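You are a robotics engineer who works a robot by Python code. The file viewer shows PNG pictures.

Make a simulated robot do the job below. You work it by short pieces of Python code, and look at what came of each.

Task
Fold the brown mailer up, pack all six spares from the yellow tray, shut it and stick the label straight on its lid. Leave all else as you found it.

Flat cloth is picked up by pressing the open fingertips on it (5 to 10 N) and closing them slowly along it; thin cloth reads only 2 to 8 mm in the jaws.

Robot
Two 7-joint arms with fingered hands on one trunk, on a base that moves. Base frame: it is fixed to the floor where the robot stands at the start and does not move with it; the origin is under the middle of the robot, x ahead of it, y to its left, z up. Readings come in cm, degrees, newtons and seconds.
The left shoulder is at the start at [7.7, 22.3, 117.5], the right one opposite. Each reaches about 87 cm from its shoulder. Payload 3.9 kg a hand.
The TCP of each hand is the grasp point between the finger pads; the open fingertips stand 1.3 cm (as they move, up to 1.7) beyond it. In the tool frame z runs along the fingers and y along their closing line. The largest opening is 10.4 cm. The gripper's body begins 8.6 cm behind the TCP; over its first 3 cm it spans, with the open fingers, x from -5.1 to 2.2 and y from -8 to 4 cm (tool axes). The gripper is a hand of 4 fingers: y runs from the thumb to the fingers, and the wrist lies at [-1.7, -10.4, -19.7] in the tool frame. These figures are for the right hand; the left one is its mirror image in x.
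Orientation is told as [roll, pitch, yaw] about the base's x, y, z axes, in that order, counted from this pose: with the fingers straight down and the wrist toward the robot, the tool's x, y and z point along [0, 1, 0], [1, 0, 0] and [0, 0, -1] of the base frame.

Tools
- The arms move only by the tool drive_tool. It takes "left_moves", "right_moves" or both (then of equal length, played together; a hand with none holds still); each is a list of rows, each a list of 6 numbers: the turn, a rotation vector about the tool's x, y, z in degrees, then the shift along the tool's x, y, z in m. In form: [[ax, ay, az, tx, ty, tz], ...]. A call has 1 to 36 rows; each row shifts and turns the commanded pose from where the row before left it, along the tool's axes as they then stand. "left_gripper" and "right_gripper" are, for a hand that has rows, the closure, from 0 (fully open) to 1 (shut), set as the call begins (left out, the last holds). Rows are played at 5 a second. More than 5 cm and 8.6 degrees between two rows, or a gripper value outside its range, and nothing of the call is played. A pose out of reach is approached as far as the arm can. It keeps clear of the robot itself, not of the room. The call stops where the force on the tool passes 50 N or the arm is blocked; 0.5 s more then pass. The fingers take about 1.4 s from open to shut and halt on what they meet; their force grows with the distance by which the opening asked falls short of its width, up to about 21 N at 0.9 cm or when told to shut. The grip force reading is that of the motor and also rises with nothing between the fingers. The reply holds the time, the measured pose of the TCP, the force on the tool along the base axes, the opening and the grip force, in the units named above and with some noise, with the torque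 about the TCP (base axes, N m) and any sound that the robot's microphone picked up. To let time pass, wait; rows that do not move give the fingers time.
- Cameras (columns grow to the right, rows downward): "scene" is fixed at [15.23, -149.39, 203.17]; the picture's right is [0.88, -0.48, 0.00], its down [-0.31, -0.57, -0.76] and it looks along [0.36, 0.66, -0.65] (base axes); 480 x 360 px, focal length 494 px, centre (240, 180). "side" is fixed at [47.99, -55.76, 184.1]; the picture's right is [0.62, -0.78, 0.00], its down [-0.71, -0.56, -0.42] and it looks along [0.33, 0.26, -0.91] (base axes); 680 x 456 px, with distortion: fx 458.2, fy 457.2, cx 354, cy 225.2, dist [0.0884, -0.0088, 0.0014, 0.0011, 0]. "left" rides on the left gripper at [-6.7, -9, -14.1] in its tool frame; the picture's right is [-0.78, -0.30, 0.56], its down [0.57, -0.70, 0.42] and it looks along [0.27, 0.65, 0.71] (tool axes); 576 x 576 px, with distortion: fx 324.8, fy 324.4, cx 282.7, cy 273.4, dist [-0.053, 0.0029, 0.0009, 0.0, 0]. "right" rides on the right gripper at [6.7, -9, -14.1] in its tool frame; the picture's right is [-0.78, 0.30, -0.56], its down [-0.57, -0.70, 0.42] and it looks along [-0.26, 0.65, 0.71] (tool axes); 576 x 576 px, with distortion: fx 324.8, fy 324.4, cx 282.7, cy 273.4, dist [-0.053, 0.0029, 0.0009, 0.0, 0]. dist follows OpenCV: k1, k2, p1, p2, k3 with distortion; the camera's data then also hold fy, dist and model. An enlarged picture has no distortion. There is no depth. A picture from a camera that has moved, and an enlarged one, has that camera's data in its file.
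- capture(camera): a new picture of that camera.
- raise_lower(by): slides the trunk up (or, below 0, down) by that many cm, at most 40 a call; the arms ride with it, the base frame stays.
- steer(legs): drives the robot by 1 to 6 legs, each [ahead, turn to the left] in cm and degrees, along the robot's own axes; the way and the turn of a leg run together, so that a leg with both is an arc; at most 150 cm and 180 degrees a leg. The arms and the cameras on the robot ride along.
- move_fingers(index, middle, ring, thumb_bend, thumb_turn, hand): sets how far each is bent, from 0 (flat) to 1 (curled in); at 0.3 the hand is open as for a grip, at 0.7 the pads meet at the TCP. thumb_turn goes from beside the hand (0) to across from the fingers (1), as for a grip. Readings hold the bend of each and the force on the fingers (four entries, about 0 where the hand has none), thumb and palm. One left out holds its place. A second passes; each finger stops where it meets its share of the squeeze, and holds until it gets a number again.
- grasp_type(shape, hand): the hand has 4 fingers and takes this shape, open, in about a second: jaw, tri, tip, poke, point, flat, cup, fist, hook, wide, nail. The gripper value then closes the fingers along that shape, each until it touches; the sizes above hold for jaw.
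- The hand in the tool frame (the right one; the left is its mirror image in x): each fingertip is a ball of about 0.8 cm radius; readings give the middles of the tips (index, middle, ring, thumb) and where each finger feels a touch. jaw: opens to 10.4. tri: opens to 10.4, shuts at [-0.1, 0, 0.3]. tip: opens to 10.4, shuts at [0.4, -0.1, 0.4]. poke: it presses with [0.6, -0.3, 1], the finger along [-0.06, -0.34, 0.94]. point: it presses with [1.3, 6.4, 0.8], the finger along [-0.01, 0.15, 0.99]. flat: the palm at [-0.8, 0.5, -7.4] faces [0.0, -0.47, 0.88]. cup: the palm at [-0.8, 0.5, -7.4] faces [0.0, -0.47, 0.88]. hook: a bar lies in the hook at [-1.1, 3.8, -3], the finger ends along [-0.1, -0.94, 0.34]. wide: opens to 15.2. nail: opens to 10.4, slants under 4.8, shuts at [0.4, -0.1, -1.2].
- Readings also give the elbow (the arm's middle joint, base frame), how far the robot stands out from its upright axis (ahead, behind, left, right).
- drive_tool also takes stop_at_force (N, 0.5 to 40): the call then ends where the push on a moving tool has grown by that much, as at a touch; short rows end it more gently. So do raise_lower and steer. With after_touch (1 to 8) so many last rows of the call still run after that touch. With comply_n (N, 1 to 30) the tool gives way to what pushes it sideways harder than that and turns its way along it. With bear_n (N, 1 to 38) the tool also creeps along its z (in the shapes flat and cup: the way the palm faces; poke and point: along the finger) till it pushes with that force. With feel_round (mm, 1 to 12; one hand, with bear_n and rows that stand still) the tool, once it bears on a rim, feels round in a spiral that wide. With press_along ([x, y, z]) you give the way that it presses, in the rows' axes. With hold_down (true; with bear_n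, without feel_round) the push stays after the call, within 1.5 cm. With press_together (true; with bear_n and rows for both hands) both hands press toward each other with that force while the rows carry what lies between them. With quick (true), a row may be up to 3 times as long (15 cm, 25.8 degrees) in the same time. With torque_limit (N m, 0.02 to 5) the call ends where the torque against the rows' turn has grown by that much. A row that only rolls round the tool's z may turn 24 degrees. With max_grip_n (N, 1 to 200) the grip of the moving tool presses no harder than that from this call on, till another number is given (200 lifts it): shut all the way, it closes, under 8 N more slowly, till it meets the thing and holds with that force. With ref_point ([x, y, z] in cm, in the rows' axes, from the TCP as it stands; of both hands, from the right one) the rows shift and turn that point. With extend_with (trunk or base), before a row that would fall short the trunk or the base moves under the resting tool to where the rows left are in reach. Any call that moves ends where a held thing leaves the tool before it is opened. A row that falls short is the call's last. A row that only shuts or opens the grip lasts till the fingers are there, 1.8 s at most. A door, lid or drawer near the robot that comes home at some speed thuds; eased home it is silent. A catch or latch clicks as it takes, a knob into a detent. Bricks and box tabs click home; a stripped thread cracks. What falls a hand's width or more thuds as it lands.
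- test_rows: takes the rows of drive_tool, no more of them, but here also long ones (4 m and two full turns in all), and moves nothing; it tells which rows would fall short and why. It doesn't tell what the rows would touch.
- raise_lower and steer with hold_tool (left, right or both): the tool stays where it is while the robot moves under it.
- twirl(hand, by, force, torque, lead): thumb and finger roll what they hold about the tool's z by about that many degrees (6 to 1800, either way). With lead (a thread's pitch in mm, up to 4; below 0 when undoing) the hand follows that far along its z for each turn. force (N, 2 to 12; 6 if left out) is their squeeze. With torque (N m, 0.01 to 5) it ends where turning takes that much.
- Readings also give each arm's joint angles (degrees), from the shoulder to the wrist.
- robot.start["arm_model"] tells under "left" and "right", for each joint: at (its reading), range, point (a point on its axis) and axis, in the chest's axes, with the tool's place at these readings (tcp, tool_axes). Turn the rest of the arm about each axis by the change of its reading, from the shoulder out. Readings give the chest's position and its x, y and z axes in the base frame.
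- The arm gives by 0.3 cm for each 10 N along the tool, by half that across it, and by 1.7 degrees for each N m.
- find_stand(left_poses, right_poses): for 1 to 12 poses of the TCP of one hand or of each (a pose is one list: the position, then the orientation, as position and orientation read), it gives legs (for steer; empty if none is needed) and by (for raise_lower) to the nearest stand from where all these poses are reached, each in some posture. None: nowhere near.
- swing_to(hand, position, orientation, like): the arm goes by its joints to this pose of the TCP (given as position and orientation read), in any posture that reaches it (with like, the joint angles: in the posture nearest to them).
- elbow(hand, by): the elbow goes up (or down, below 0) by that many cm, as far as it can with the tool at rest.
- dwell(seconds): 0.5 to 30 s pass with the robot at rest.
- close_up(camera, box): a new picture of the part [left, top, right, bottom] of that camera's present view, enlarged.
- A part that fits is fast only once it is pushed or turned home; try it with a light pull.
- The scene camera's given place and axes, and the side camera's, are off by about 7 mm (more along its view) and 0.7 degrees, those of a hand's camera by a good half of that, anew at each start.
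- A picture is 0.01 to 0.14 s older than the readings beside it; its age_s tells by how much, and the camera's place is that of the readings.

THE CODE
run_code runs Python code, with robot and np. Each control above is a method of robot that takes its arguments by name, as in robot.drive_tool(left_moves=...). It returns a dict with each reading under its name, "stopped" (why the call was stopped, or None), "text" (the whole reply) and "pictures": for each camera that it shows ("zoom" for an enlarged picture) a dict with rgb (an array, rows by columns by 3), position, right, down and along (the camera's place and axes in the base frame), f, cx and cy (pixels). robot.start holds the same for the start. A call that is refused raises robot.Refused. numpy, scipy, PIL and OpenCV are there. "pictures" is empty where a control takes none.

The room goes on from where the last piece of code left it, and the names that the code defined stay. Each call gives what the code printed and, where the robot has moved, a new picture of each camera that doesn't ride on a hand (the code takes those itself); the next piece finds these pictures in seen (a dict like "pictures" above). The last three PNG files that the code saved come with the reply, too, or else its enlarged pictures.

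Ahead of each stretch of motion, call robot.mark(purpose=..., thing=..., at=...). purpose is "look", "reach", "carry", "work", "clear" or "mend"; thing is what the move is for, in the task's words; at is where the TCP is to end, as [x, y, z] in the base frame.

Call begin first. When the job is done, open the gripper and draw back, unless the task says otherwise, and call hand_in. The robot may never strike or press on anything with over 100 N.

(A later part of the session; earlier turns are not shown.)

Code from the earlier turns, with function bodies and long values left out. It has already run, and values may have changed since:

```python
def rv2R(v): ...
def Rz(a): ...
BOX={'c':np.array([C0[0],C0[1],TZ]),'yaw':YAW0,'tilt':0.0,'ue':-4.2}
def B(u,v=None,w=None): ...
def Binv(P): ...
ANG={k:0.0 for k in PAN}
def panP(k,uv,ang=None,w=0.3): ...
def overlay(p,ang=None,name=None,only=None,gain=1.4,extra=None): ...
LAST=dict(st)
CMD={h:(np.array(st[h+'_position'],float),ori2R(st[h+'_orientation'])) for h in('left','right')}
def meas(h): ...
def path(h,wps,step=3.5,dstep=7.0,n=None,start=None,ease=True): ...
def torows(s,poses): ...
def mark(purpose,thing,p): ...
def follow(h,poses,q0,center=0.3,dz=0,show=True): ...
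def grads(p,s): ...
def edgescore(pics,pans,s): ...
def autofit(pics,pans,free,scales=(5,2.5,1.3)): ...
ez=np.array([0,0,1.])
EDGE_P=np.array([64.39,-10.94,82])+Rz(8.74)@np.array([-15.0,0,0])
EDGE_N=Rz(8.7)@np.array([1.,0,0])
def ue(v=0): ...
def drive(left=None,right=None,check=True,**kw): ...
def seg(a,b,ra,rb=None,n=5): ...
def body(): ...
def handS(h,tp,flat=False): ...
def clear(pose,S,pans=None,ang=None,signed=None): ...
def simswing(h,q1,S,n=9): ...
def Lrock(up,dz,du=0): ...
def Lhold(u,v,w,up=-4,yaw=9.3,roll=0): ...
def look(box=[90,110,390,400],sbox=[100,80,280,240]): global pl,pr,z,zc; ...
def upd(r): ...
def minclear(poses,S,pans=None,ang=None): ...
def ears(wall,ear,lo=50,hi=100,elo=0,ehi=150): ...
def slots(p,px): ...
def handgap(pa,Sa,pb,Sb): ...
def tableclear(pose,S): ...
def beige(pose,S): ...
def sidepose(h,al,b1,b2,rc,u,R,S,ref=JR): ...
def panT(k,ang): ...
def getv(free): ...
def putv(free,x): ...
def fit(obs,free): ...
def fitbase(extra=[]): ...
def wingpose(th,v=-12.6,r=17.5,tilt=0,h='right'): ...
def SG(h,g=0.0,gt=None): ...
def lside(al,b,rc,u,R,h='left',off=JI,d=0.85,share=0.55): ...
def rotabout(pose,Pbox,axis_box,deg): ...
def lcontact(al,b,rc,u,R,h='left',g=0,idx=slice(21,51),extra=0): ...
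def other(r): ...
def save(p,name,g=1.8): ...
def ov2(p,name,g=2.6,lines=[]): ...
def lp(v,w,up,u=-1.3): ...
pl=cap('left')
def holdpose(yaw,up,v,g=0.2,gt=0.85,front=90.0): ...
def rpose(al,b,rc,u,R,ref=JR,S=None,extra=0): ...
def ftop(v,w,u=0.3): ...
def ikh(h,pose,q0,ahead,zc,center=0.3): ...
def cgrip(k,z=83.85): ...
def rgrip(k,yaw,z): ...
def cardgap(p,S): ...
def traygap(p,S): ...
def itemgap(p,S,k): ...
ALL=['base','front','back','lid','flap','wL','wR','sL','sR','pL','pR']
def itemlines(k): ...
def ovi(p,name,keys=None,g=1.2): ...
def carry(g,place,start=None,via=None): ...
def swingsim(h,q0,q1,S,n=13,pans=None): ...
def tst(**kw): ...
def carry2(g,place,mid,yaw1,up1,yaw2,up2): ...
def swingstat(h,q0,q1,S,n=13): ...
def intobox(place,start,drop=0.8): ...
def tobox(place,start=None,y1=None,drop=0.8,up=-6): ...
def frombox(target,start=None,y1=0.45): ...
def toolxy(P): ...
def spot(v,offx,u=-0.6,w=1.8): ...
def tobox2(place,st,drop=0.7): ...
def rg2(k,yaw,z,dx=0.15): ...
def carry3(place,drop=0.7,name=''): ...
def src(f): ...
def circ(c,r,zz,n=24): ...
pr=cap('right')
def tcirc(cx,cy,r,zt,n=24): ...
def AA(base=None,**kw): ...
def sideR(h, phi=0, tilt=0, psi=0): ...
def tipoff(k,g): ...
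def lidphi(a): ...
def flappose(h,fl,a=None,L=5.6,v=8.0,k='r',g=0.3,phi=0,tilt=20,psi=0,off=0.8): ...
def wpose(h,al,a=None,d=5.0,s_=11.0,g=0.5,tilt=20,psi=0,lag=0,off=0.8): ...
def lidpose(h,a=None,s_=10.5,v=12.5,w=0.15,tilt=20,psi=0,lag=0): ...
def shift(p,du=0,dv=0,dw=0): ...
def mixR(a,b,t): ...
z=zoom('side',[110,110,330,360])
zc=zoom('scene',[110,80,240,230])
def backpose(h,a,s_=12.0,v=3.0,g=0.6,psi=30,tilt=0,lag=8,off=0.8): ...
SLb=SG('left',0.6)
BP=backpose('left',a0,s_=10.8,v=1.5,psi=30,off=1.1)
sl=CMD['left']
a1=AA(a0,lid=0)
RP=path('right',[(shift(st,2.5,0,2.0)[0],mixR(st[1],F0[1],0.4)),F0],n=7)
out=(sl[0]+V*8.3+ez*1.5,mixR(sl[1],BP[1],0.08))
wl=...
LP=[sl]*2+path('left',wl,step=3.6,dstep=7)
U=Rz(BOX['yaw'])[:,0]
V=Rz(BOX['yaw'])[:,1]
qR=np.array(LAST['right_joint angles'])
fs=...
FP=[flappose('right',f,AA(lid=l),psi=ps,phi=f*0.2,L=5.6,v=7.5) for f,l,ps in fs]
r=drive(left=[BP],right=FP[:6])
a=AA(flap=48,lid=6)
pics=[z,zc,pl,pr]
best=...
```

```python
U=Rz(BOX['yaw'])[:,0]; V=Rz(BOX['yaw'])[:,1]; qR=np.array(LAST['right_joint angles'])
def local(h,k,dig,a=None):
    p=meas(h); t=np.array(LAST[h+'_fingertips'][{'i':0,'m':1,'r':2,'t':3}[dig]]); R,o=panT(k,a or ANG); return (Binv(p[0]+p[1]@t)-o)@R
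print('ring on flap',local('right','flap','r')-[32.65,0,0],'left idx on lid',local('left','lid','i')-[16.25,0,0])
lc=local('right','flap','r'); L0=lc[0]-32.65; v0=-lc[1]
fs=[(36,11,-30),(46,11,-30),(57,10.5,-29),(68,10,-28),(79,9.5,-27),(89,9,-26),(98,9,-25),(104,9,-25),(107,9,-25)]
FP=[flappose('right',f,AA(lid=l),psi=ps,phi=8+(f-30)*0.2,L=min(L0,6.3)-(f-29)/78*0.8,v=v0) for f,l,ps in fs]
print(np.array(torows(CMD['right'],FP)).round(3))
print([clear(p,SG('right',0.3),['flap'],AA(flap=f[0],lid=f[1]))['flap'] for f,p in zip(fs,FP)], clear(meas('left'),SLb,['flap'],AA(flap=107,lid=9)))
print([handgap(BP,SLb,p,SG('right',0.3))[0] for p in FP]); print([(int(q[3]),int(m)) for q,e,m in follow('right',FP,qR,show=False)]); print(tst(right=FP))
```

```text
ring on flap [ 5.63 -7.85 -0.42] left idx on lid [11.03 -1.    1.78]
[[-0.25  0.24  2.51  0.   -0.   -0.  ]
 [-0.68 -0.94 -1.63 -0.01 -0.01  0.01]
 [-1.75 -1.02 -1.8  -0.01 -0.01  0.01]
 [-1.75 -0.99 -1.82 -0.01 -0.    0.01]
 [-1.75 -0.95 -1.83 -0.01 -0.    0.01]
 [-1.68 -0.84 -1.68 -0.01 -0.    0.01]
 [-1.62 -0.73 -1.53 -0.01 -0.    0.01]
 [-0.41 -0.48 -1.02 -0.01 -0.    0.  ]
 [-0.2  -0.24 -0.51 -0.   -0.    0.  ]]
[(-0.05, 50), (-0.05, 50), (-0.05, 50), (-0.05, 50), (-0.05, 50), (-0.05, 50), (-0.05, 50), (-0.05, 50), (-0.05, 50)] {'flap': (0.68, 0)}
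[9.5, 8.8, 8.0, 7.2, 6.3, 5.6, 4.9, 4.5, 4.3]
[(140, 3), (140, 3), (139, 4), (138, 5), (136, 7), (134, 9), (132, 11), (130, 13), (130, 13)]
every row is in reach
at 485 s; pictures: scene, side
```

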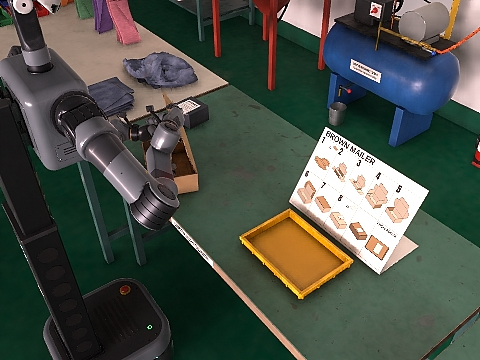

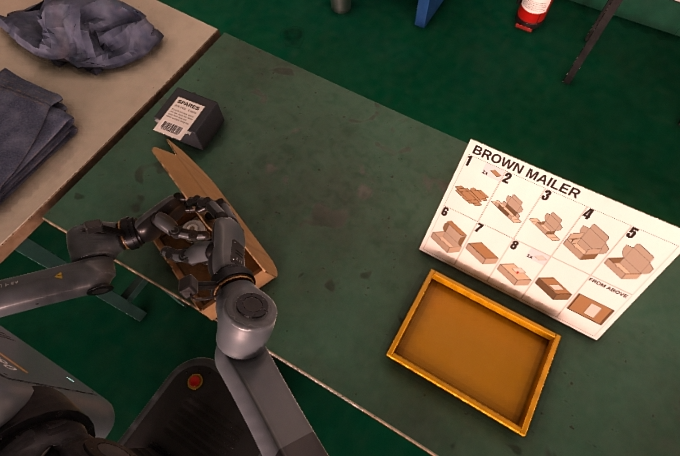

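```python
FP=[shift(p,-0.35,0,0) for p in FP]
r=drive(left=[BP],right=FP[:6]); print(r.get('left_touch'),r.get('right_touch'),other(r))
look([110,100,330,360],[110,70,250,230]); pics=[z,zc,pl,pr]; ANG.update(flap=85,lid=11)
PF=['front','sL','sR','pL','pR','lid','flap','wL','wR']
autofit(pics,PF,['x','y','yaw','lid','flap'],scales=(8,5,2.5,1.3))
overlay(z,name='a.png',only=ALL); overlay(pl,name='b.png',only=ALL); overlay(pr,name='c.png',only=ALL)
print('ring on flap',local('right','flap','r')-[32.65,0,0],'left idx on lid',local('left','lid','i')-[16.25,0,0])
```

```text
t 487.2 stopped None []
  left pos [ 62.7   -8.44 100.05] box [ 2.87 -2.25 18.05] ori [-87.5, 4.1, 22.8] err [ 0.03  0.32 -0.19] 0.3 F [-3.7, 1.9, -2.8] open 4.29 ff [5.1, 0.0, 0.1, 0.0, 0.0, 0.1] q [-21.0, 30.0, -36.0, 114.0, 5.0, 7.0, 98.0]
  right pos [ 54.39 -12.97 109.73] box [-4.15 -8.6  27.73] ori [63.5, -10.2, 11.2] err [-0.13  0.11  0.42] 0.8 F [1.6, -0.9, 5.4] open 7.39 ff [0.1, 0.0, 5.2, 0.1, 0.0, 0.1] q [-8.0, 61.0, -50.0, 138.0, -35.0, -12.0, 130.0]
[[-1.41, 3.22, 1.33], None, None, None] [None, None, [-3.59, 4.24, 0.7], None] []
{'x': 62.19, 'y': -4.74, 'yaw': -15.84, 'lid': -8.65, 'flap': 90.77} 374.1
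ring on flap [11.77 -9.24  1.  ] left idx on lid [ 9.7  -1.78  6.51]
at 487 s; pictures: scene, side, a.png, b.png, c.png
```

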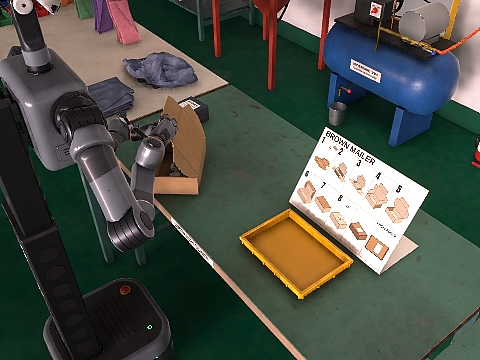

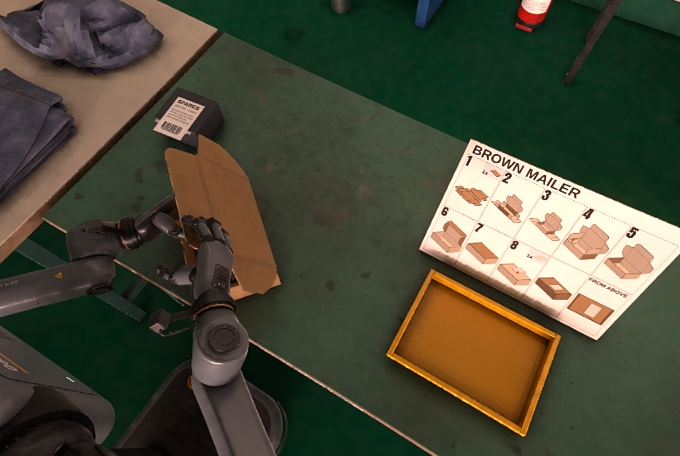

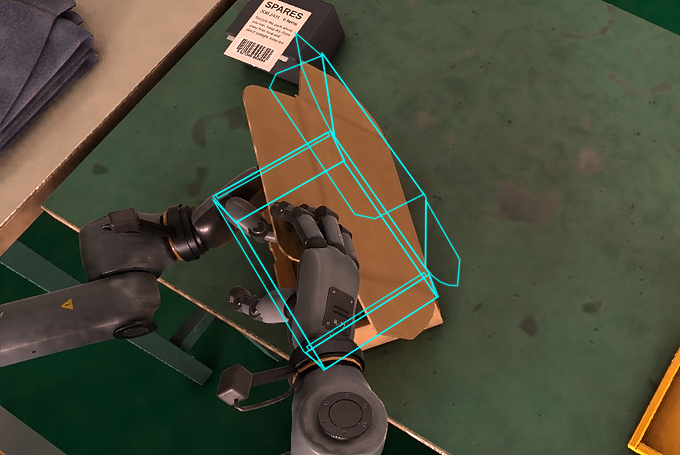

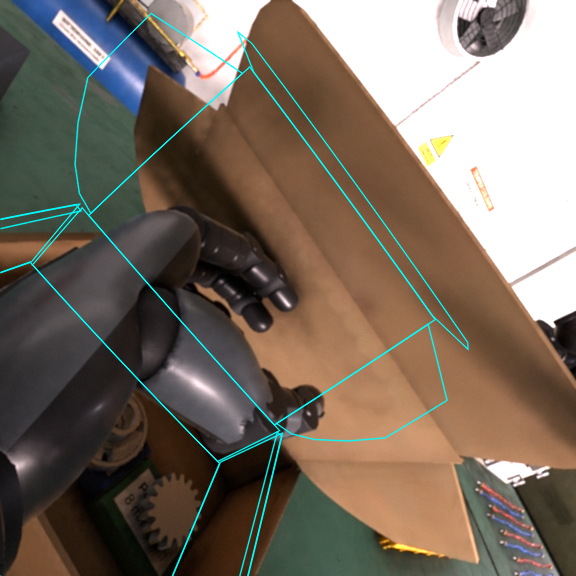

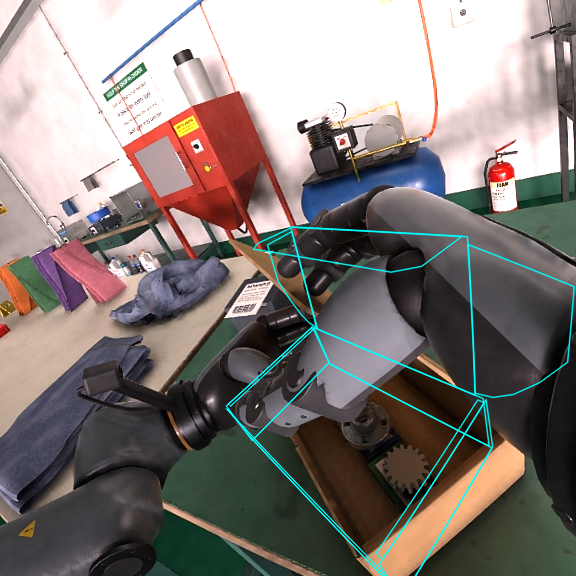

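```python
best=None
for x,y,yw,l,f in((64,-5.5,-25,28,35),(63,-6,-22,25,40),(65,-5,-28,32,35),(64,-6.5,-27,25,45)):
    BOX['c']=np.array([x,y,82.]); BOX['yaw']=yw; ANG.update(lid=l,flap=f,wL=2)
    autofit(pics,PF,['x','y','yaw','lid','flap'],scales=(10,6,3,1.3))
    sc=edgescore(pics,PF,1.3)
    if best is None or sc>best[0]: best=(sc,BOX['c'].copy(),BOX['yaw'],dict(ANG))
BOX['c']=best[1]; BOX['yaw']=best[2]; ANG.update(best[3])
overlay(z,name='a.png',only=ALL); overlay(zc,name='b.png',only=ALL); overlay(pr,name='c.png',only=ALL)
print('ring on flap',local('right','flap','r')-[32.65,0,0],'left idx on lid',local('left','lid','i')-[16.25,0,0])
```

```text
{'x': 64.3, 'y': -6.94, 'yaw': -31.82, 'lid': 32.91, 'flap': 62.98} 530.2
{'x': 64.26, 'y': -6.9, 'yaw': -32.03, 'lid': 52.66, 'flap': 31.36} 450.6
{'x': 64.31, 'y': -6.93, 'yaw': -31.82, 'lid': 33.07, 'flap': 74.7} 531.2
{'x': 64.32, 'y': -6.93, 'yaw': -31.75, 'lid': 32.74, 'flap': 57.19} 529.2
ring on flap [-0.33 -8.22 -3.15] left idx on lid [12.74  0.17  0.72]
at 487 s; pictures: a.png, b.png, c.png
```

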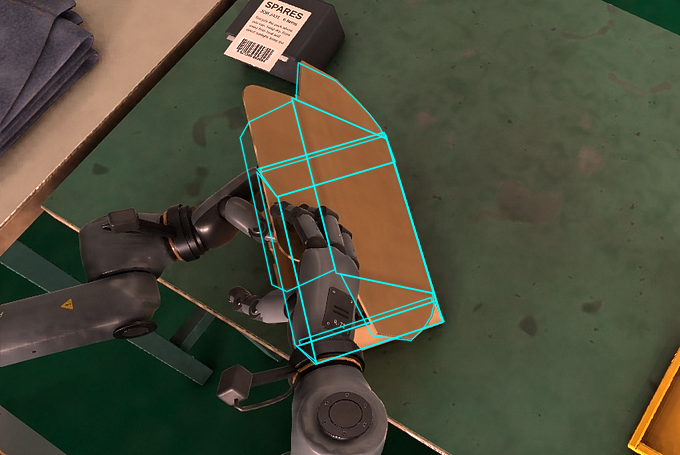

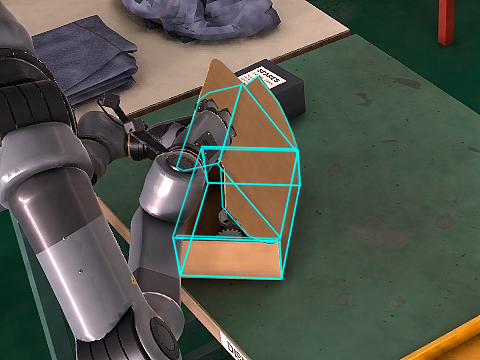

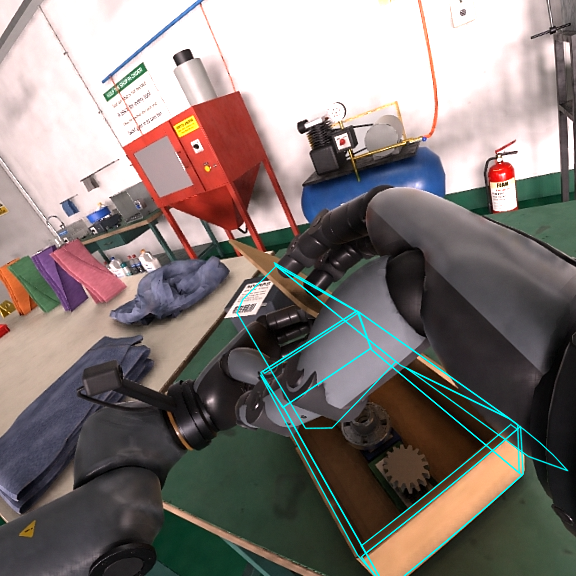

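```python
ANG['flap']=20; autofit(pics,['lid','flap','wL','wR'],['lid','flap'],scales=(5,2.5,1.3))
print('ring on flap',local('right','flap','r')-[32.65,0,0],'left idx on lid',local('left','lid','i')-[16.25,0,0])
def setUV():
    global U,V
    U=Rz(BOX['yaw'])[:,0]; V=Rz(BOX['yaw'])[:,1]
setUV()
def sideR2(h,phi=0,tilt=0,psi=0):
    s=1 if h=='right' else -1
    y=np.array([1.,0,0]); z_=np.array([0,s*1.,0]); R=np.c_[np.cross(y,z_),y,z_]
    return Rz(BOX['yaw'])@rv2R(np.array([0,-1,0])*np.radians(phi))@rv2R(np.array([0,0,-s])*np.radians(psi))@rv2R(np.array([-s,0,0])*np.radians(tilt))@R
def wingpinch(h,a,d=4.5,s_=11.0,tilt=25,lead=0,lag=0):
    k='wR' if h=='right' else 'wL'; s=-1 if h=='right' else 1
    return (B(panP(k,[16.25+s_,s*(11.65+d)],a,w=0.15)[0]),sideR2(h,lidphi(a)-lag,tilt,a[k]+lead))
def flappinch(h,a,L=5.0,v=9.0,tilt=20,lead=0,psi=0):
    s=-1 if h=='right' else 1
    return (B(panP('flap',[32.65+L,s*v],a,w=0.15)[0]),sideR(h,lidphi(a)+a['flap']+lead,tilt,psi))
qR=np.array(LAST['right_joint angles']); qL=np.array(LAST['left_joint angles']); print(LAST['trunk travel left (down, up)'])
a1=AA(lid=17,flap=8,wL=2,wR=0)
def reach(h,p,q0,start=None):
    seq=path(h,[p],step=6,dstep=15,start=start); o=follow(h,seq,q0,show=False); q,e,m=o[-1]; return q,round(e,1),int(m),int(min(x[2] for x in o))
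for tilt in(20,35,50):
    for lead in(0,15):
        print('L wing',tilt,lead,*[np.round(x) for x in reach('left',wingpinch('left',a1,tilt=tilt,lead=lead),qL)])
for tilt in(0,20,40):
    for psi in(0,-15):
        print('R flap',tilt,psi,*[np.round(x) for x in reach('right',flappinch('right',a1,tilt=tilt,psi=psi),qR)])
print([ (robot.start['arm_model']['right']['range'])])
```

```text
{'lid': 31.79, 'flap': 13.39} 270.6
ring on flap [ 2.99 -8.22 -1.22] left idx on lid [12.73  0.17  1.  ]
[-79.0, 15.0]
L wing 20 0 [  59.   29. -131.   20.   51.   91.  112.] 0.0 15 15
L wing 20 15 [ 40.  45. -71.  49.   6.  65. 118.] 0.0 47 33
L wing 35 0 [ 49.  47. -78.  49.  -4.  65. 114.] 0.0 46 31
L wing 35 15 [ 39.  55. -70.  67.   1.  46. 114.] 0.0 57 32
L wing 50 0 [ 49.  58. -78.  68.  -9.  46. 111.] 0.0 60 31
L wing 50 15 [ 42.  64. -73.  82.  -2.  28. 111.] 0.0 61 31
R flap 0 0 [-43.  -1. -37. 122. -15.  18.  66.] 0.0 21 10
R flap 0 -15 [-38.   1. -24. 118. -62.  25. 121.] 0.0 24 11
R flap 20 0 [-29.  24. -40. 125. -92. -28. 152.] 0.0 18 9
R flap 20 -15 [-12.  49. -48. 133. -61. -34. 146.] 0.0 11 9
R flap 40 0 [-20.  21. -54. 131. -68. -56. 111.] 0.0 12 3
R flap 40 -15 [ -6.  38. -56. 141. -39. -65. 109.] 0.0 2 0
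[[[-66.0, 170.0], [-23.0, 147.0], [-147.0, 147.0], [2.0, 144.0], [-164.0, 164.0], [-115.0, 115.0], [-172.0, 172.0]]]
at 487 s; pictures: none, as the robot has not moved
```

```python
BOXnow=dict(BOX); BOXnow['c']=BOX['c'].copy(); ANGnow=dict(ANG)
qL1=reach('left',wingpinch('left',a1,tilt=35),qL)[0]; qR1=reach('right',flappinch('right',a1,tilt=15),qR)[0]
pL1=wingpinch('left',a1,tilt=35); pR1=flappinch('right',a1,tilt=15)
SRc=SG('right',1.0); SLc=SG('left',1.0)
def simall(c,yaw,tiltF=15,tiltW=35,verbose=True):
    BOX['c']=np.array([c[0],c[1],82.]); BOX['yaw']=yaw; setUV()
    a=AA(a1,lid=10)
    FPs=[(AA(a,flap=f),flappinch('right',AA(a,flap=f),tilt=tiltF,lead=b,L=5.3)) for f,b in((8,0),(30,12),(55,14),(80,16),(105,18))]
    q=reach('right',FPs[0][1],qR1,pR1)[0]; prev=FPs[0][1]
    for aa,p in FPs:
        q,e,m,mm=reach('right',p,q,prev); prev=p
        print(' flap',aa['flap'],q.round(0),e,mm,clear(p,SRc,['lid','wR','pR'],aa))
    ql=reach('left',wingpinch('left',a,tilt=tiltW),qL1,pL1)[0]; pl_=wingpinch('left',a,tilt=tiltW)
    for l,al,ps in((10,0,0),(10,25,43),(10,50,62),(10,75,66),(10,100,68),(30,100,68),(48,98,68)):
        aa=AA(a,lid=l,flap=60,wL=al,wR=al); p=wingpinch('right',aa,tilt=tiltW,lead=ps-al); p2=wingpinch('left',aa,tilt=tiltW,lead=ps-al)
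        q,e,m,mm=reach('right',p,q,prev); prev=p; ql,e2,m2,mm2=reach('left',p2,ql,pl_); pl_=p2
        print(' wing',l,al,'R',q.round(0),e,mm,'L',ql.round(0),e2,mm2,clear(p,SRc,['flap','pR','front'],aa),'gap',handgap(p,SRc,p2,SLc)[0],'tab',tableclear(p,SRc)[0])
    BOX['c']=BOXnow['c'].copy(); BOX['yaw']=BOXnow['yaw']; setUV()
simall((66,-11),7); print(); simall((68,-11),7,tiltF=5,tiltW=25)
```

```text
flap 8 [ -1.  42. -25. 105. -44.  22. 147.] 0.0 24 {'lid': (1.55, 50), 'wR': (2.67, 49), 'pR': (17.68, 50)}
 flap 30 [ -7.  18. -14.  95. -42.  48. 104.] 0.0 31 {'lid': (2.05, 50), 'wR': (3.15, 50), 'pR': (15.39, 16)}
 flap 55 [ -2.  11. -11.  82. -38.  72.  75.] 0.0 34 {'lid': (2.2, 50), 'wR': (3.24, 50), 'pR': (12.17, 16)}
 flap 80 [  8.  15. -18.  65. -30.  92.  46.] 0.0 23 {'lid': (2.34, 50), 'wR': (3.24, 50), 'pR': (7.62, 19)}
 flap 105 [ 32.  34. -66.  52.   4. 106.   0.] 0.0 9 {'lid': (2.46, 50), 'wR': (1.22, 15), 'pR': (6.43, 19)}
 wing 10 0 R [ 11.  68. -44. 115.  57.  -4.  58.] 0.0 12 L [ 11.  70. -48. 105.   6.  10. 109.] 0.0 39 {'flap': (5.75, 30), 'pR': (8.79, 50), 'front': (17.75, 59)} gap 29.3 tab 15.9
 wing 10 25 R [-25.   1. -21. 117. -25. -24.  87.] 0.0 23 L [-23.  14. -21. 117. -28. -24. 102.] 0.0 26 {'flap': (5.97, 30), 'pR': (8.24, 50), 'front': (13.14, 15)} gap 26.6 tab 15.4
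 wing 10 50 R [-26.   2. -29. 111. -70. -37. 137.] 0.0 24 L [-28.   2. -25. 113. -66. -33. 133.] 0.0 24 {'flap': (5.35, 53), 'pR': (7.28, 50), 'front': (10.97, 15)} gap 15.6 tab 15.1
 wing 10 75 R [-26.   2. -33. 109. -76. -44. 144.] 0.0 24 L [-28.   2. -29. 111. -73. -39. 141.] 0.0 24 {'flap': (5.25, 53), 'pR': (6.56, 50), 'front': (10.68, 15)} gap 10.2 tab 15.0
 wing 10 100 R [-24.   2. -36. 107. -78. -49. 147.] 0.0 24 L [-26.   2. -33. 110. -76. -45. 145.] 0.0 24 {'flap': (4.89, 27), 'pR': (6.34, 50), 'front': (10.54, 13)} gap 5.0 tab 14.9
 wing 30 100 R [-20.  29. -46.  98. -82. -68. 172.] 14.2 0 L [-26.  30. -41. 101. -83. -63. 172.] 15.2 0 {'flap': (4.89, 27), 'pR': (3.51, 50), 'front': (4.6, 13)} gap 5.0 tab 10.6
 wing 48 98 R [-20.  49. -54.  93. -84. -89. 172.] 30.4 0 L [-24.  36. -43.  94. -89. -75. 172.] 22.6 0 {'flap': (4.96, 28), 'pR': (0.44, 50), 'front': (1.21, 12)} gap 5.3 tab 2.5

 flap 8 [  1.  29. -19.  94. -45.  36. 148.] 0.0 24 {'lid': (1.46, 50), 'wR': (2.59, 49), 'pR': (17.27, 15)}
 flap 30 [  2.  14. -11.  82. -41.  61. 108.] 0.0 30 {'lid': (1.98, 50), 'wR': (3.26, 49), 'pR': (14.14, 16)}
 flap 55 [  8.  11.  -9.  68. -38.  82.  81.] 0.0 32 {'lid': (2.13, 50), 'wR': (2.96, 14), 'pR': (11.88, 16)}
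 flap 80 [ 22.  27. -40.  56. -11.  96.  42.] 0.0 18 {'lid': (2.28, 50), 'wR': (1.63, 15), 'pR': (9.29, 19)}
 flap 105 [ 43.  32. -79.  42.   9. 112.   3.] 0.0 3 {'lid': (2.41, 50), 'wR': (0.16, 15), 'pR': (8.16, 19)}
 wing 10 0 R [ 28.  71. -67. 104.  51.  18.  77.] 0.0 5 L [ 15.  64. -51.  95.  11.  21. 109.] 0.0 48 {'flap': (5.72, 30), 'pR': (8.34, 50), 'front': (17.7, 58)} gap 29.5 tab 15.7
 wing 10 25 R [-23.  -2. -17. 112. -11. -13.  78.] 0.0 20 L [-22.   4. -16. 112. -13. -12.  86.] 0.0 27 {'flap': (5.94, 30), 'pR': (7.88, 50), 'front': (11.58, 15)} gap 28.3 tab 15.2
 wing 10 50 R [-25.   1. -22. 104. -88. -26. 162.] 0.0 0 L [-26.   0. -19. 105. -87. -22. 161.] 0.0 8 {'flap': (5.84, 30), 'pR': (7.01, 50), 'front': (8.95, 15)} gap 17.8 tab 14.9
 wing 10 75 R [-24.   2. -28. 103. -90. -35. 166.] 0.0 6 L [-25.   2. -24. 104. -90. -31. 165.] 0.0 6 {'flap': (5.52, 30), 'pR': (6.33, 50), 'front': (8.58, 15)} gap 11.4 tab 14.8
 wing 10 100 R [-22.   2. -32. 101. -90. -42. 166.] 0.0 5 L [-24.   2. -28. 103. -90. -38. 166.] 0.0 5 {'flap': (5.17, 29), 'pR': (6.14, 50), 'front': (8.57, 15)} gap 6.1 tab 14.7
 wing 30 100 R [-29.  34. -40.  98. -83. -65. 172.] 25.6 0 L [-33.  29. -34.  99. -85. -57. 172.] 24.4 0 {'flap': (5.17, 29), 'pR': (2.85, 13), 'front': (2.78, 13)} gap 6.1 tab 7.0
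 wing 48 98 R [-15.  35. -48.  89. -89. -80. 172.] 24.1 0 L [-23.  39. -43.  92. -89. -77. 172.] 27.8 0 {'flap': (5.21, 29), 'pR': (0.45, 49), 'front': (0.02, 52)} gap 6.4 tab -1.5
at 487 s; pictures: none, as the robot has not moved
```

```python
a1=AA(lid=20,flap=6,wL=2,wR=0)
sl=CMD['left']; st=CMD['right']
pR1=flappinch('right',a1,tilt=15,L=5.3,v=9.0)
pL1=wingpinch('left',a1,tilt=35); preL=(pL1[0]-pL1[1][:,2]*6.0,pL1[1])
print(Binv(sl[0]),Binv(preL[0]),Binv(st[0]),Binv(pR1[0]))
wl=[(shift(sl,-1.5,4,0)[0],mixR(sl[1],preL[1],0.15)),(shift(sl,-3,15,1.5)[0],mixR(sl[1],preL[1],0.55)),(shift(preL,-3.5,1.8,-0.5)[0],mixR(sl[1],preL[1],0.9)),preL]
LP=path('left',wl,step=3.6,dstep=7); RP=path('right',[pR1],n=8)
S3L=SG('left',0.3); S3R=SG('right',0.3)
print(minclear(LP,S3L,ALL,a1)); print(minclear(LP,S3L,ALL,AA(a1,lid=27))); print(minclear(RP,S3R,ALL,a1)); print(tst(left=LP),tst(right=RP))
print([handgap(p,S3L,RP[min(i,7)],S3R)[0] for i,p in enumerate(LP)],min(beige(p,S3L) for p in LP))
print([int(m) for q,e,m in follow('left',LP,qL,show=False)],[int(m) for q,e,m in follow('right',RP,qR,show=False)])
```

```text
[-0.43 -2.43 18.24] [ 3.81 21.06 21.84] [ -5.07 -10.39  27.31] [ 1.29 -9.   28.63]
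[('lid', 1.9, 30, 12.8), ('lid', 2.53, 30, 13.0), ('lid', 2.87, 30, 13.7), ('lid', 2.91, 30, 14.7), ('wL', 2.62, 30, 15.9), ('wL', 2.09, 30, 17.1), ('wL', 1.5, 40, 17.9), ('wL', 3.13, 30, 18.7), ('wL', 3.6, 30, 19.2), ('wL', 3.92, 30, 19.4)]
[('lid', 0.37, 30, 12.8), ('lid', 0.93, 30, 13.0), ('lid', 1.19, 30, 13.7), ('lid', 1.14, 30, 14.7), ('wL', 0.77, 30, 15.9), ('wL', 0.59, 40, 17.1), ('wL', 0.74, 40, 17.9), ('wL', 3.54, 30, 18.7), ('wL', 4.67, 30, 19.2), ('wL', 2.69, 60, 19.4)]
[('flap', -1.02, 37, 24.3), ('flap', -1.05, 48, 24.7), ('flap', -0.94, 29, 25.1), ('flap', -0.28, 30, 25.1), ('flap', 0.81, 30, 24.3), ('flap', 1.85, 30, 23.5), ('flap', 2.85, 30, 22.6), ('flap', 3.1, 55, 22.2)]
every row is in reach every row is in reach
[6.8, 10.3, 13.9, 16.8, 19.4, 22.3, 25.8, 28.8, 29.5, 27.9] 16.5
[31, 34, 38, 44, 52, 57, 55, 44, 35, 35] [9, 10, 11, 13, 15, 8, 7, 6]
at 487 s; pictures: scene, side
```

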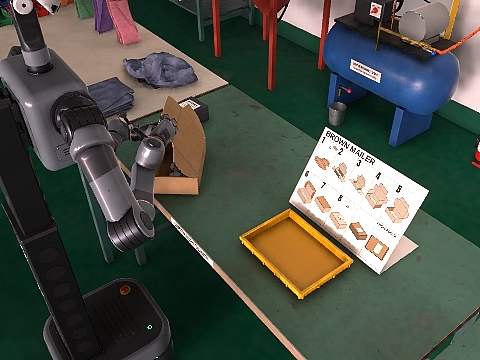

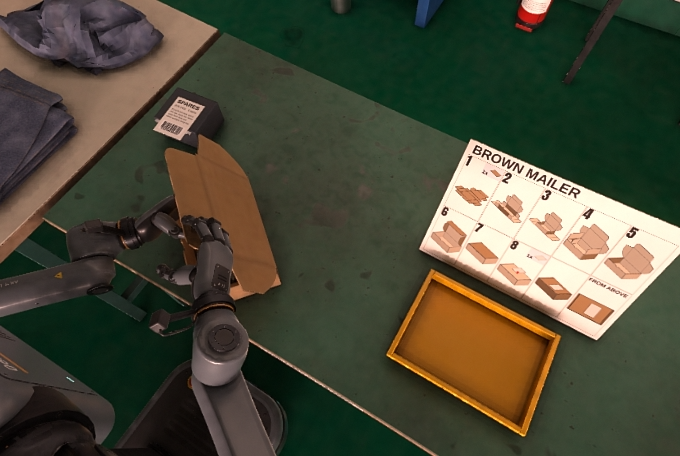

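```python
pR1=flappinch('right',a1,tilt=15,L=5.3,v=9.0,psi=-10)
wl=[(shift(sl,-2,4,0)[0],mixR(sl[1],preL[1],0.15)),(shift(sl,-3.8,15,1.2)[0],mixR(sl[1],preL[1],0.55)),(shift(preL,-4,2.0,-0.5)[0],mixR(sl[1],preL[1],0.9)),preL]
LP=[sl]*2+path('left',wl,step=3.6,dstep=7); RP=path('right',[pR1],n=8)
mark('mend','tuck flap and wing of the brown mailer',pR1)
r=drive(left=LP,right=RP,lg=0.35); print(r.get('left_touch'),r.get('right_touch'),other(r))
def refit(free,pans=None,scales=(8,5,2.5,1.3),show=True,**kw):
    global pics
    ANG.update(kw); pics=[z,zc,pl,pr]; autofit(pics,pans or PF,free,scales=scales); setUV()
    if show: overlay(z,name='a.png',only=ALL); overlay(pl,name='b.png',only=ALL); overlay(pr,name='c.png',only=ALL)
look([120,100,340,360],[120,70,260,230]); refit(['x','y','yaw','lid','flap'],lid=20,flap=6)
```

```text
t 491.7 stopped None []
  left pos [ 78.51   9.28 104.11] box [ 3.52 21.26 22.11] ori [-55.7, -18.5, -29.6] err [-0.14  0.32  0.27] 0.1 F [0.3, -0.3, 0.3] open 6.72 ff [0.0, 0.0, 0.0, 0.0, 0.0, 0.0] q [49.0, 46.0, -71.0, 38.0, -9.0, 76.0, 116.0]
  right pos [ 60.6  -15.05 110.79] box [ 1.13 -8.86 28.79] ori [70.9, -21.8, -21.1] err [-0.06  0.21  0.16] 0.4 F [0.5, 0.4, 0.0] open 7.38 ff [0.0, 0.0, 0.0, 0.0, 0.1, 0.0] q [-43.0, 6.0, -34.0, 127.0, -71.0, 3.0, 119.0]
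None None []
{'x': 64.19, 'y': -6.91, 'yaw': -31.3, 'lid': 23.92, 'flap': 10.83} 532.4
at 492 s; pictures: scene, side, a.png, b.png, c.png
```

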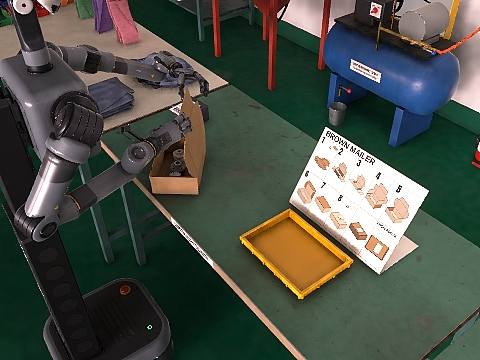

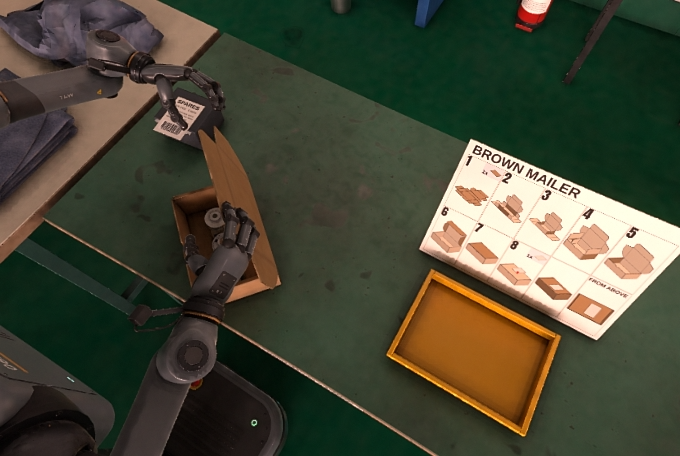

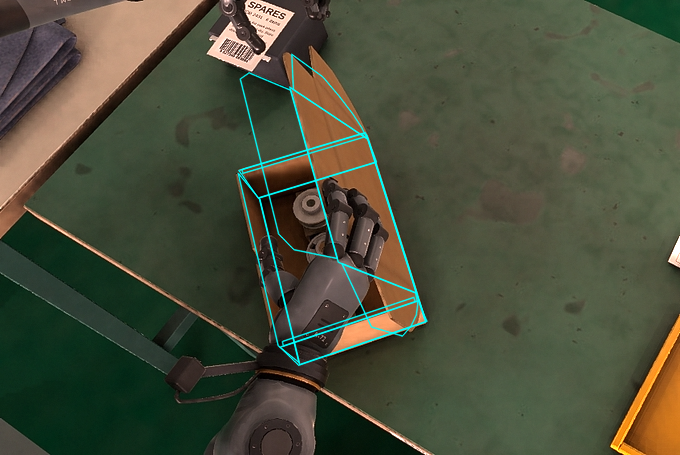

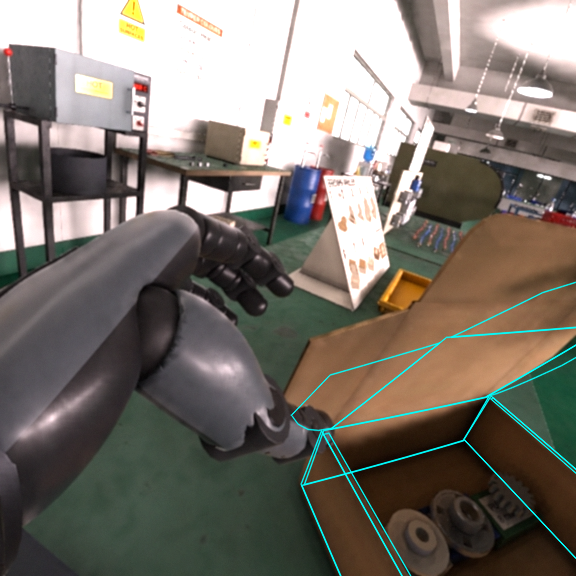

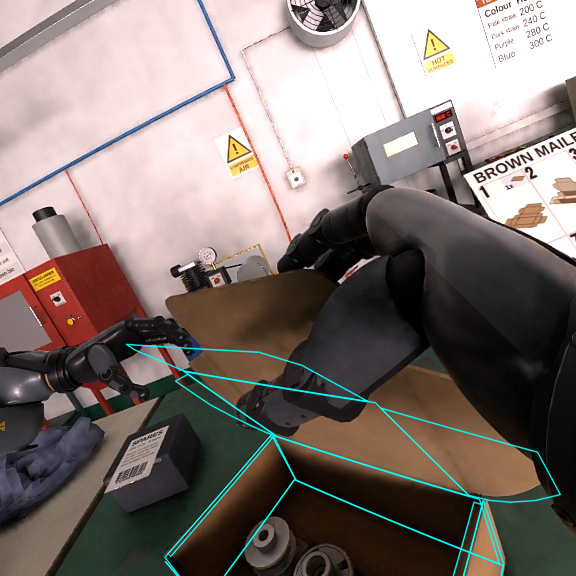

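```python
def gridfit(ranges,pans=None,s=2.5):
    import itertools
    ks=list(ranges); best=None
    for vals in itertools.product(*[ranges[k] for k in ks]):
        ANG.update(dict(zip(ks,vals))); sc=edgescore(pics,pans or PF,s)
        if best is None or sc>best[0]: best=(sc,vals)
    ANG.update(dict(zip(ks,best[1]))); print(best)
gridfit({'lid':np.arange(4,26,2.),'flap':np.arange(-2,16,3.)},['lid','flap','wL','wR'])
refit(['x','y','yaw','lid','flap'],scales=(2.5,1.3))
```

```text
(np.float64(360.7292047718505), (np.float64(14.0), np.float64(1.0)))
{'x': 64.11, 'y': -6.83, 'yaw': -31.74, 'lid': 13.52, 'flap': 1.54} 650.2
at 492 s; pictures: a.png, b.png, c.png
```

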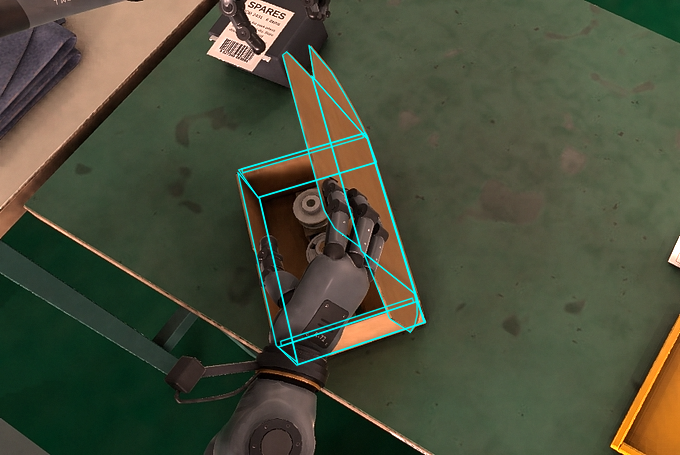

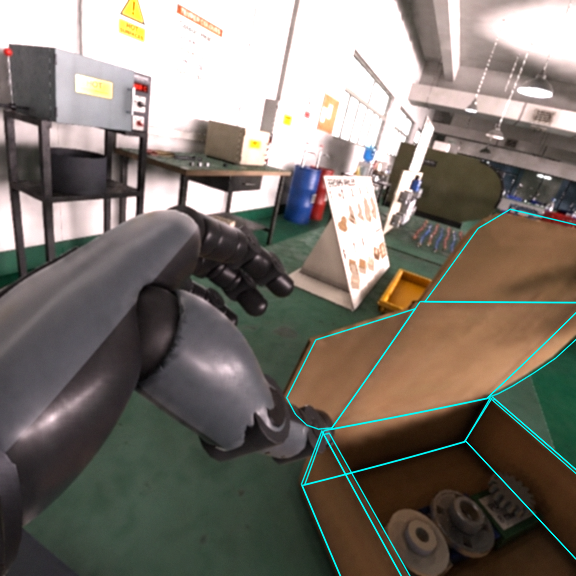

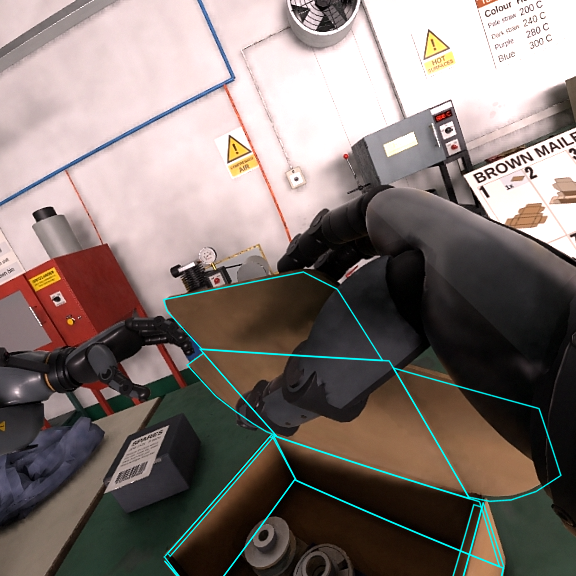

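```python
a1=AA(wL=2,wR=0)
pR1=flappinch('right',a1,tilt=15,L=5.2,v=9.0,psi=-8); pL1=wingpinch('left',a1,tilt=35,d=4.2,s_=11.0)
sl=CMD['left']
LP=path('left',[(pL1[0]-pL1[1][:,2]*3.5,pL1[1]),pL1],n=5); RP=path('right',[pR1],n=5)
print(minclear(LP,SG('left',0.35),ALL,a1),minclear(RP,S3R,ALL,a1))
r=drive(left=LP,right=RP); print(r.get('left_touch'),r.get('right_touch'),other(r))
r=drive(left=[pL1]*7,right=[pR1]*7,lg=1.0,rg=1.0,max_grip_n=200); print(r.get('left_touch'),r.get('right_touch'),other(r))
look([120,100,340,360],[120,70,260,230]); refit(['x','y','yaw','lid','flap'],scales=(2.5,1.3))
```

```text
[('wL', 2.62, 30, 19.3), ('wL', 2.9, 30, 18.5), ('wL', 2.9, 58, 17.7), ('wL', 2.72, 55, 16.8), ('wL', 2.49, 54, 16.2)] [('flap', 0.77, 30, 24.3), ('flap', 1.48, 30, 24.7), ('flap', 2.19, 30, 25.2), ('flap', 2.89, 30, 25.7), ('flap', 2.79, 55, 25.9)]
t 493.3 stopped None []
  left pos [ 77.75   3.58 101.15] box [ 6.12 16.03 19.15] ori [-55.2, -12.0, -29.8] err [-0.03  0.23  0.19] 0.2 F [0.0, 0.1, 0.6] open 6.72 ff [0.0, 0.1, 0.1, 0.0, 0.1, 0.0] q [48.0, 47.0, -72.0, 49.0, -13.0, 64.0, 121.0]
  right pos [ 62.68 -16.46 111.45] box [ 3.85 -8.94 29.45] ori [73.2, -11.4, -24.0] err [-0.15  0.16  0.12] 0.2 F [0.2, -0.3, -0.5] open 7.38 ff [0.1, 0.1, 0.0, 0.0, 0.0, 0.1] q [-29.0, 24.0, -38.0, 131.0, -58.0, -19.0, 130.0]
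None None []
t 497.6 stopped None []
  left pos [ 77.76   3.55 101.14] box [ 6.15 16.01 19.14] ori [-55.1, -12.2, -29.7] err [-0.02  0.2   0.18] 0.4 F [-1.2, -0.1, 0.6] open 0.0 ff [11.0, 5.0, 3.8, 0.1, 20.2, 0.0] q [48.0, 47.0, -72.0, 48.0, -13.0, 64.0, 121.0]
  right pos [ 62.73 -16.48 111.45] box [ 3.9  -8.93 29.45] ori [73.2, -11.6, -24.1] err [-0.1   0.14  0.12] 0.4 F [2.6, 0.1, 0.6] open 0.0 ff [12.2, 5.0, 4.0, 0.0, 19.6, 0.0] q [-29.0, 24.0, -38.0, 131.0, -58.0, -19.0, 130.0]
[[-0.66, -0.22, 0.38], [1.16, -0.23, 0.33], [3.06, -0.26, 0.1], [-0.03, -0.48, 0.2]] [[0.67, -0.05, 0.54], [-1.06, -0.1, 0.41], [-2.98, -0.07, 0.16], [0.0, -0.41, 0.18]] []
{'x': 64.1, 'y': -6.88, 'yaw': -31.64, 'lid': 15.15, 'flap': 1.64} 614.5
at 498 s; pictures: scene, side, a.png, b.png, c.png
```

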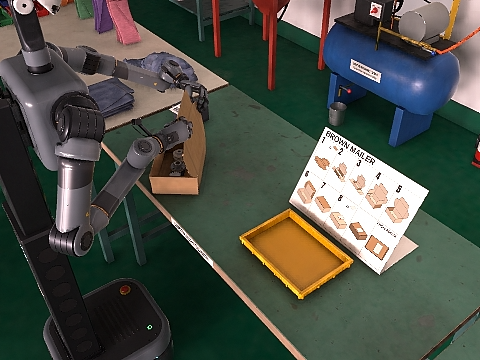

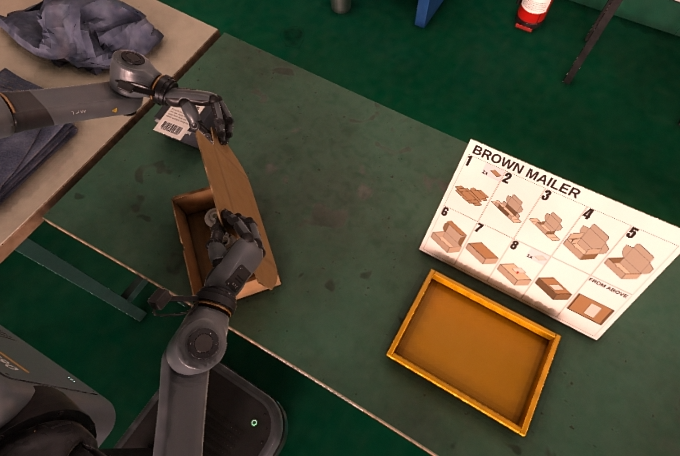

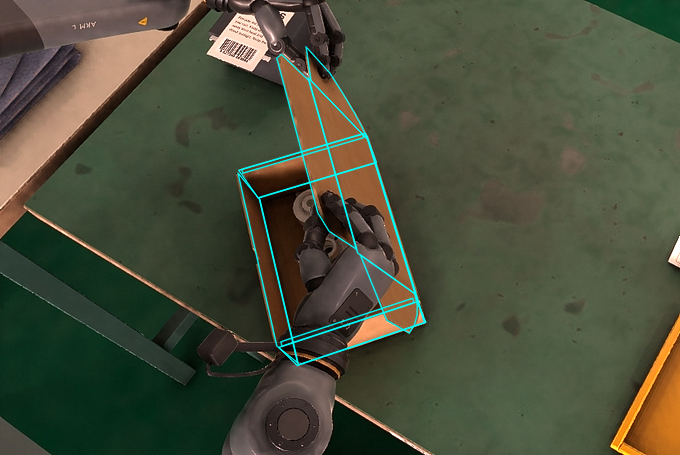

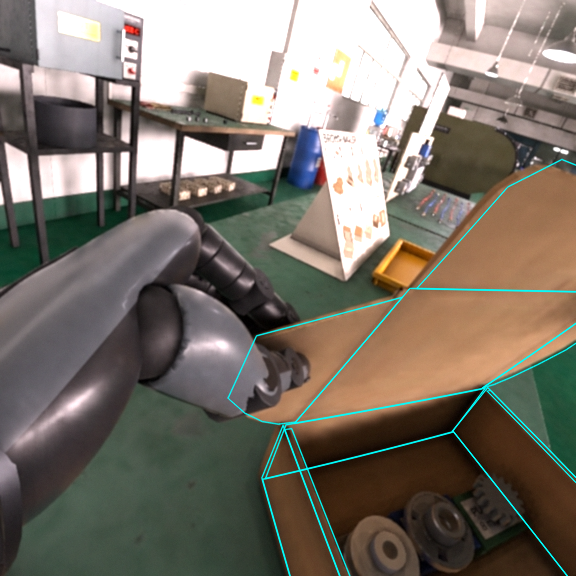

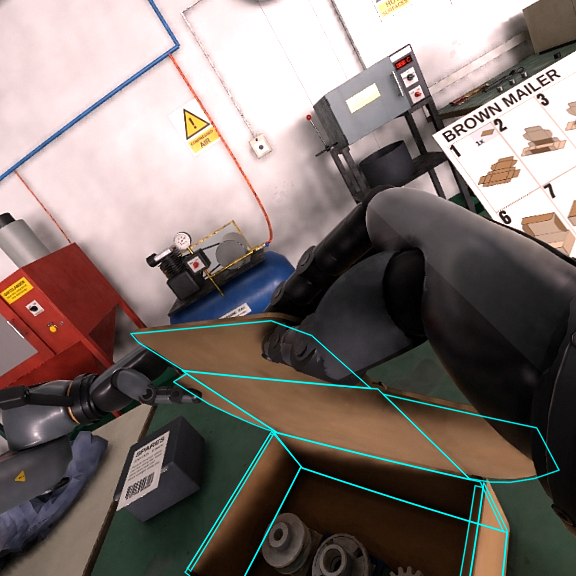

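```python
c0=np.array([64.11,-6.83]); y0=-31.74; c1=np.array([66.,-11.]); y1=7.0
def setbox(c,yaw): BOX['c']=np.array([c[0],c[1],82.]); BOX['yaw']=float(yaw); setUV()
ts=np.r_[0.03,0.09,np.linspace(0.18,0.91,9),0.97,1.0]; LP=[];RP=[]; cor=[]
for t in ts:
    setbox(c0+(c1-c0)*t**1.3,y0+(y1-y0)*t); a=AA(a1,lid=13.5-6.5*t)
    RP.append(flappinch('right',a,tilt=15,L=5.2,v=9.0,psi=-8*(1-t))); LP.append(wingpinch('left',a,tilt=35,d=4.2,s_=11.0)); cor.append(round(float((B(-8.35,-12.7,0)-EDGE_P)@EDGE_N),1))
print(cor,tst(left=LP,right=RP))
mark('mend','brown mailer',RP[-1])
r=drive(left=LP,right=RP); print(r.get('left_touch'),r.get('right_touch'),other(r),r['right_elbow'])
look([130,100,350,360],[130,70,270,230]); ANG['lid']=7; refit(['x','y','yaw','lid','flap'])
```

```text
[0.9, 1.1, 1.5, 2.0, 2.6, 3.2, 3.8, 4.5, 5.3, 6.1, 7.0, 7.6, 7.9] every row is in reach
t 500.6 stopped None []
  left pos [ 71.47   5.94 101.34] box [ 7.49 16.15 19.34] ori [-55.2, -5.4, 9.1] err [-0.05  0.29  0.19] 0.1 F [0.6, 1.9, 1.9] open 0.0 ff [17.3, 4.6, 2.1, 0.0, 22.3, 0.0] q [12.0, 70.0, -48.0, 103.0, -7.0, 9.0, 126.0]
  right pos [ 73.45 -19.   111.89] box [ 6.42 -8.85 29.89] ori [75.1, -7.3, 6.7] err [-0.1   0.14  0.19] 0.4 F [-2.3, -0.2, 2.6] open 0.0 ff [15.9, 2.4, 0.9, 0.0, 21.3, 0.0] q [10.0, 58.0, -39.0, 110.0, -16.0, 11.0, 139.0]
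[[-0.76, -0.04, 0.38], [0.95, -0.22, 0.22], [2.84, -0.49, -0.09], [0.03, -0.47, 0.22]] [[0.83, 0.23, 0.57], [-1.01, -0.32, 0.33], [-2.79, -0.7, -0.12], [-0.03, -0.36, 0.14]] [] [38.76, -61.36, 117.62]
{'x': 61.96, 'y': -10.09, 'yaw': 1.48, 'lid': -5.26, 'flap': 0.85} 671.4
at 501 s; pictures: scene, side, a.png, b.png, c.png
```

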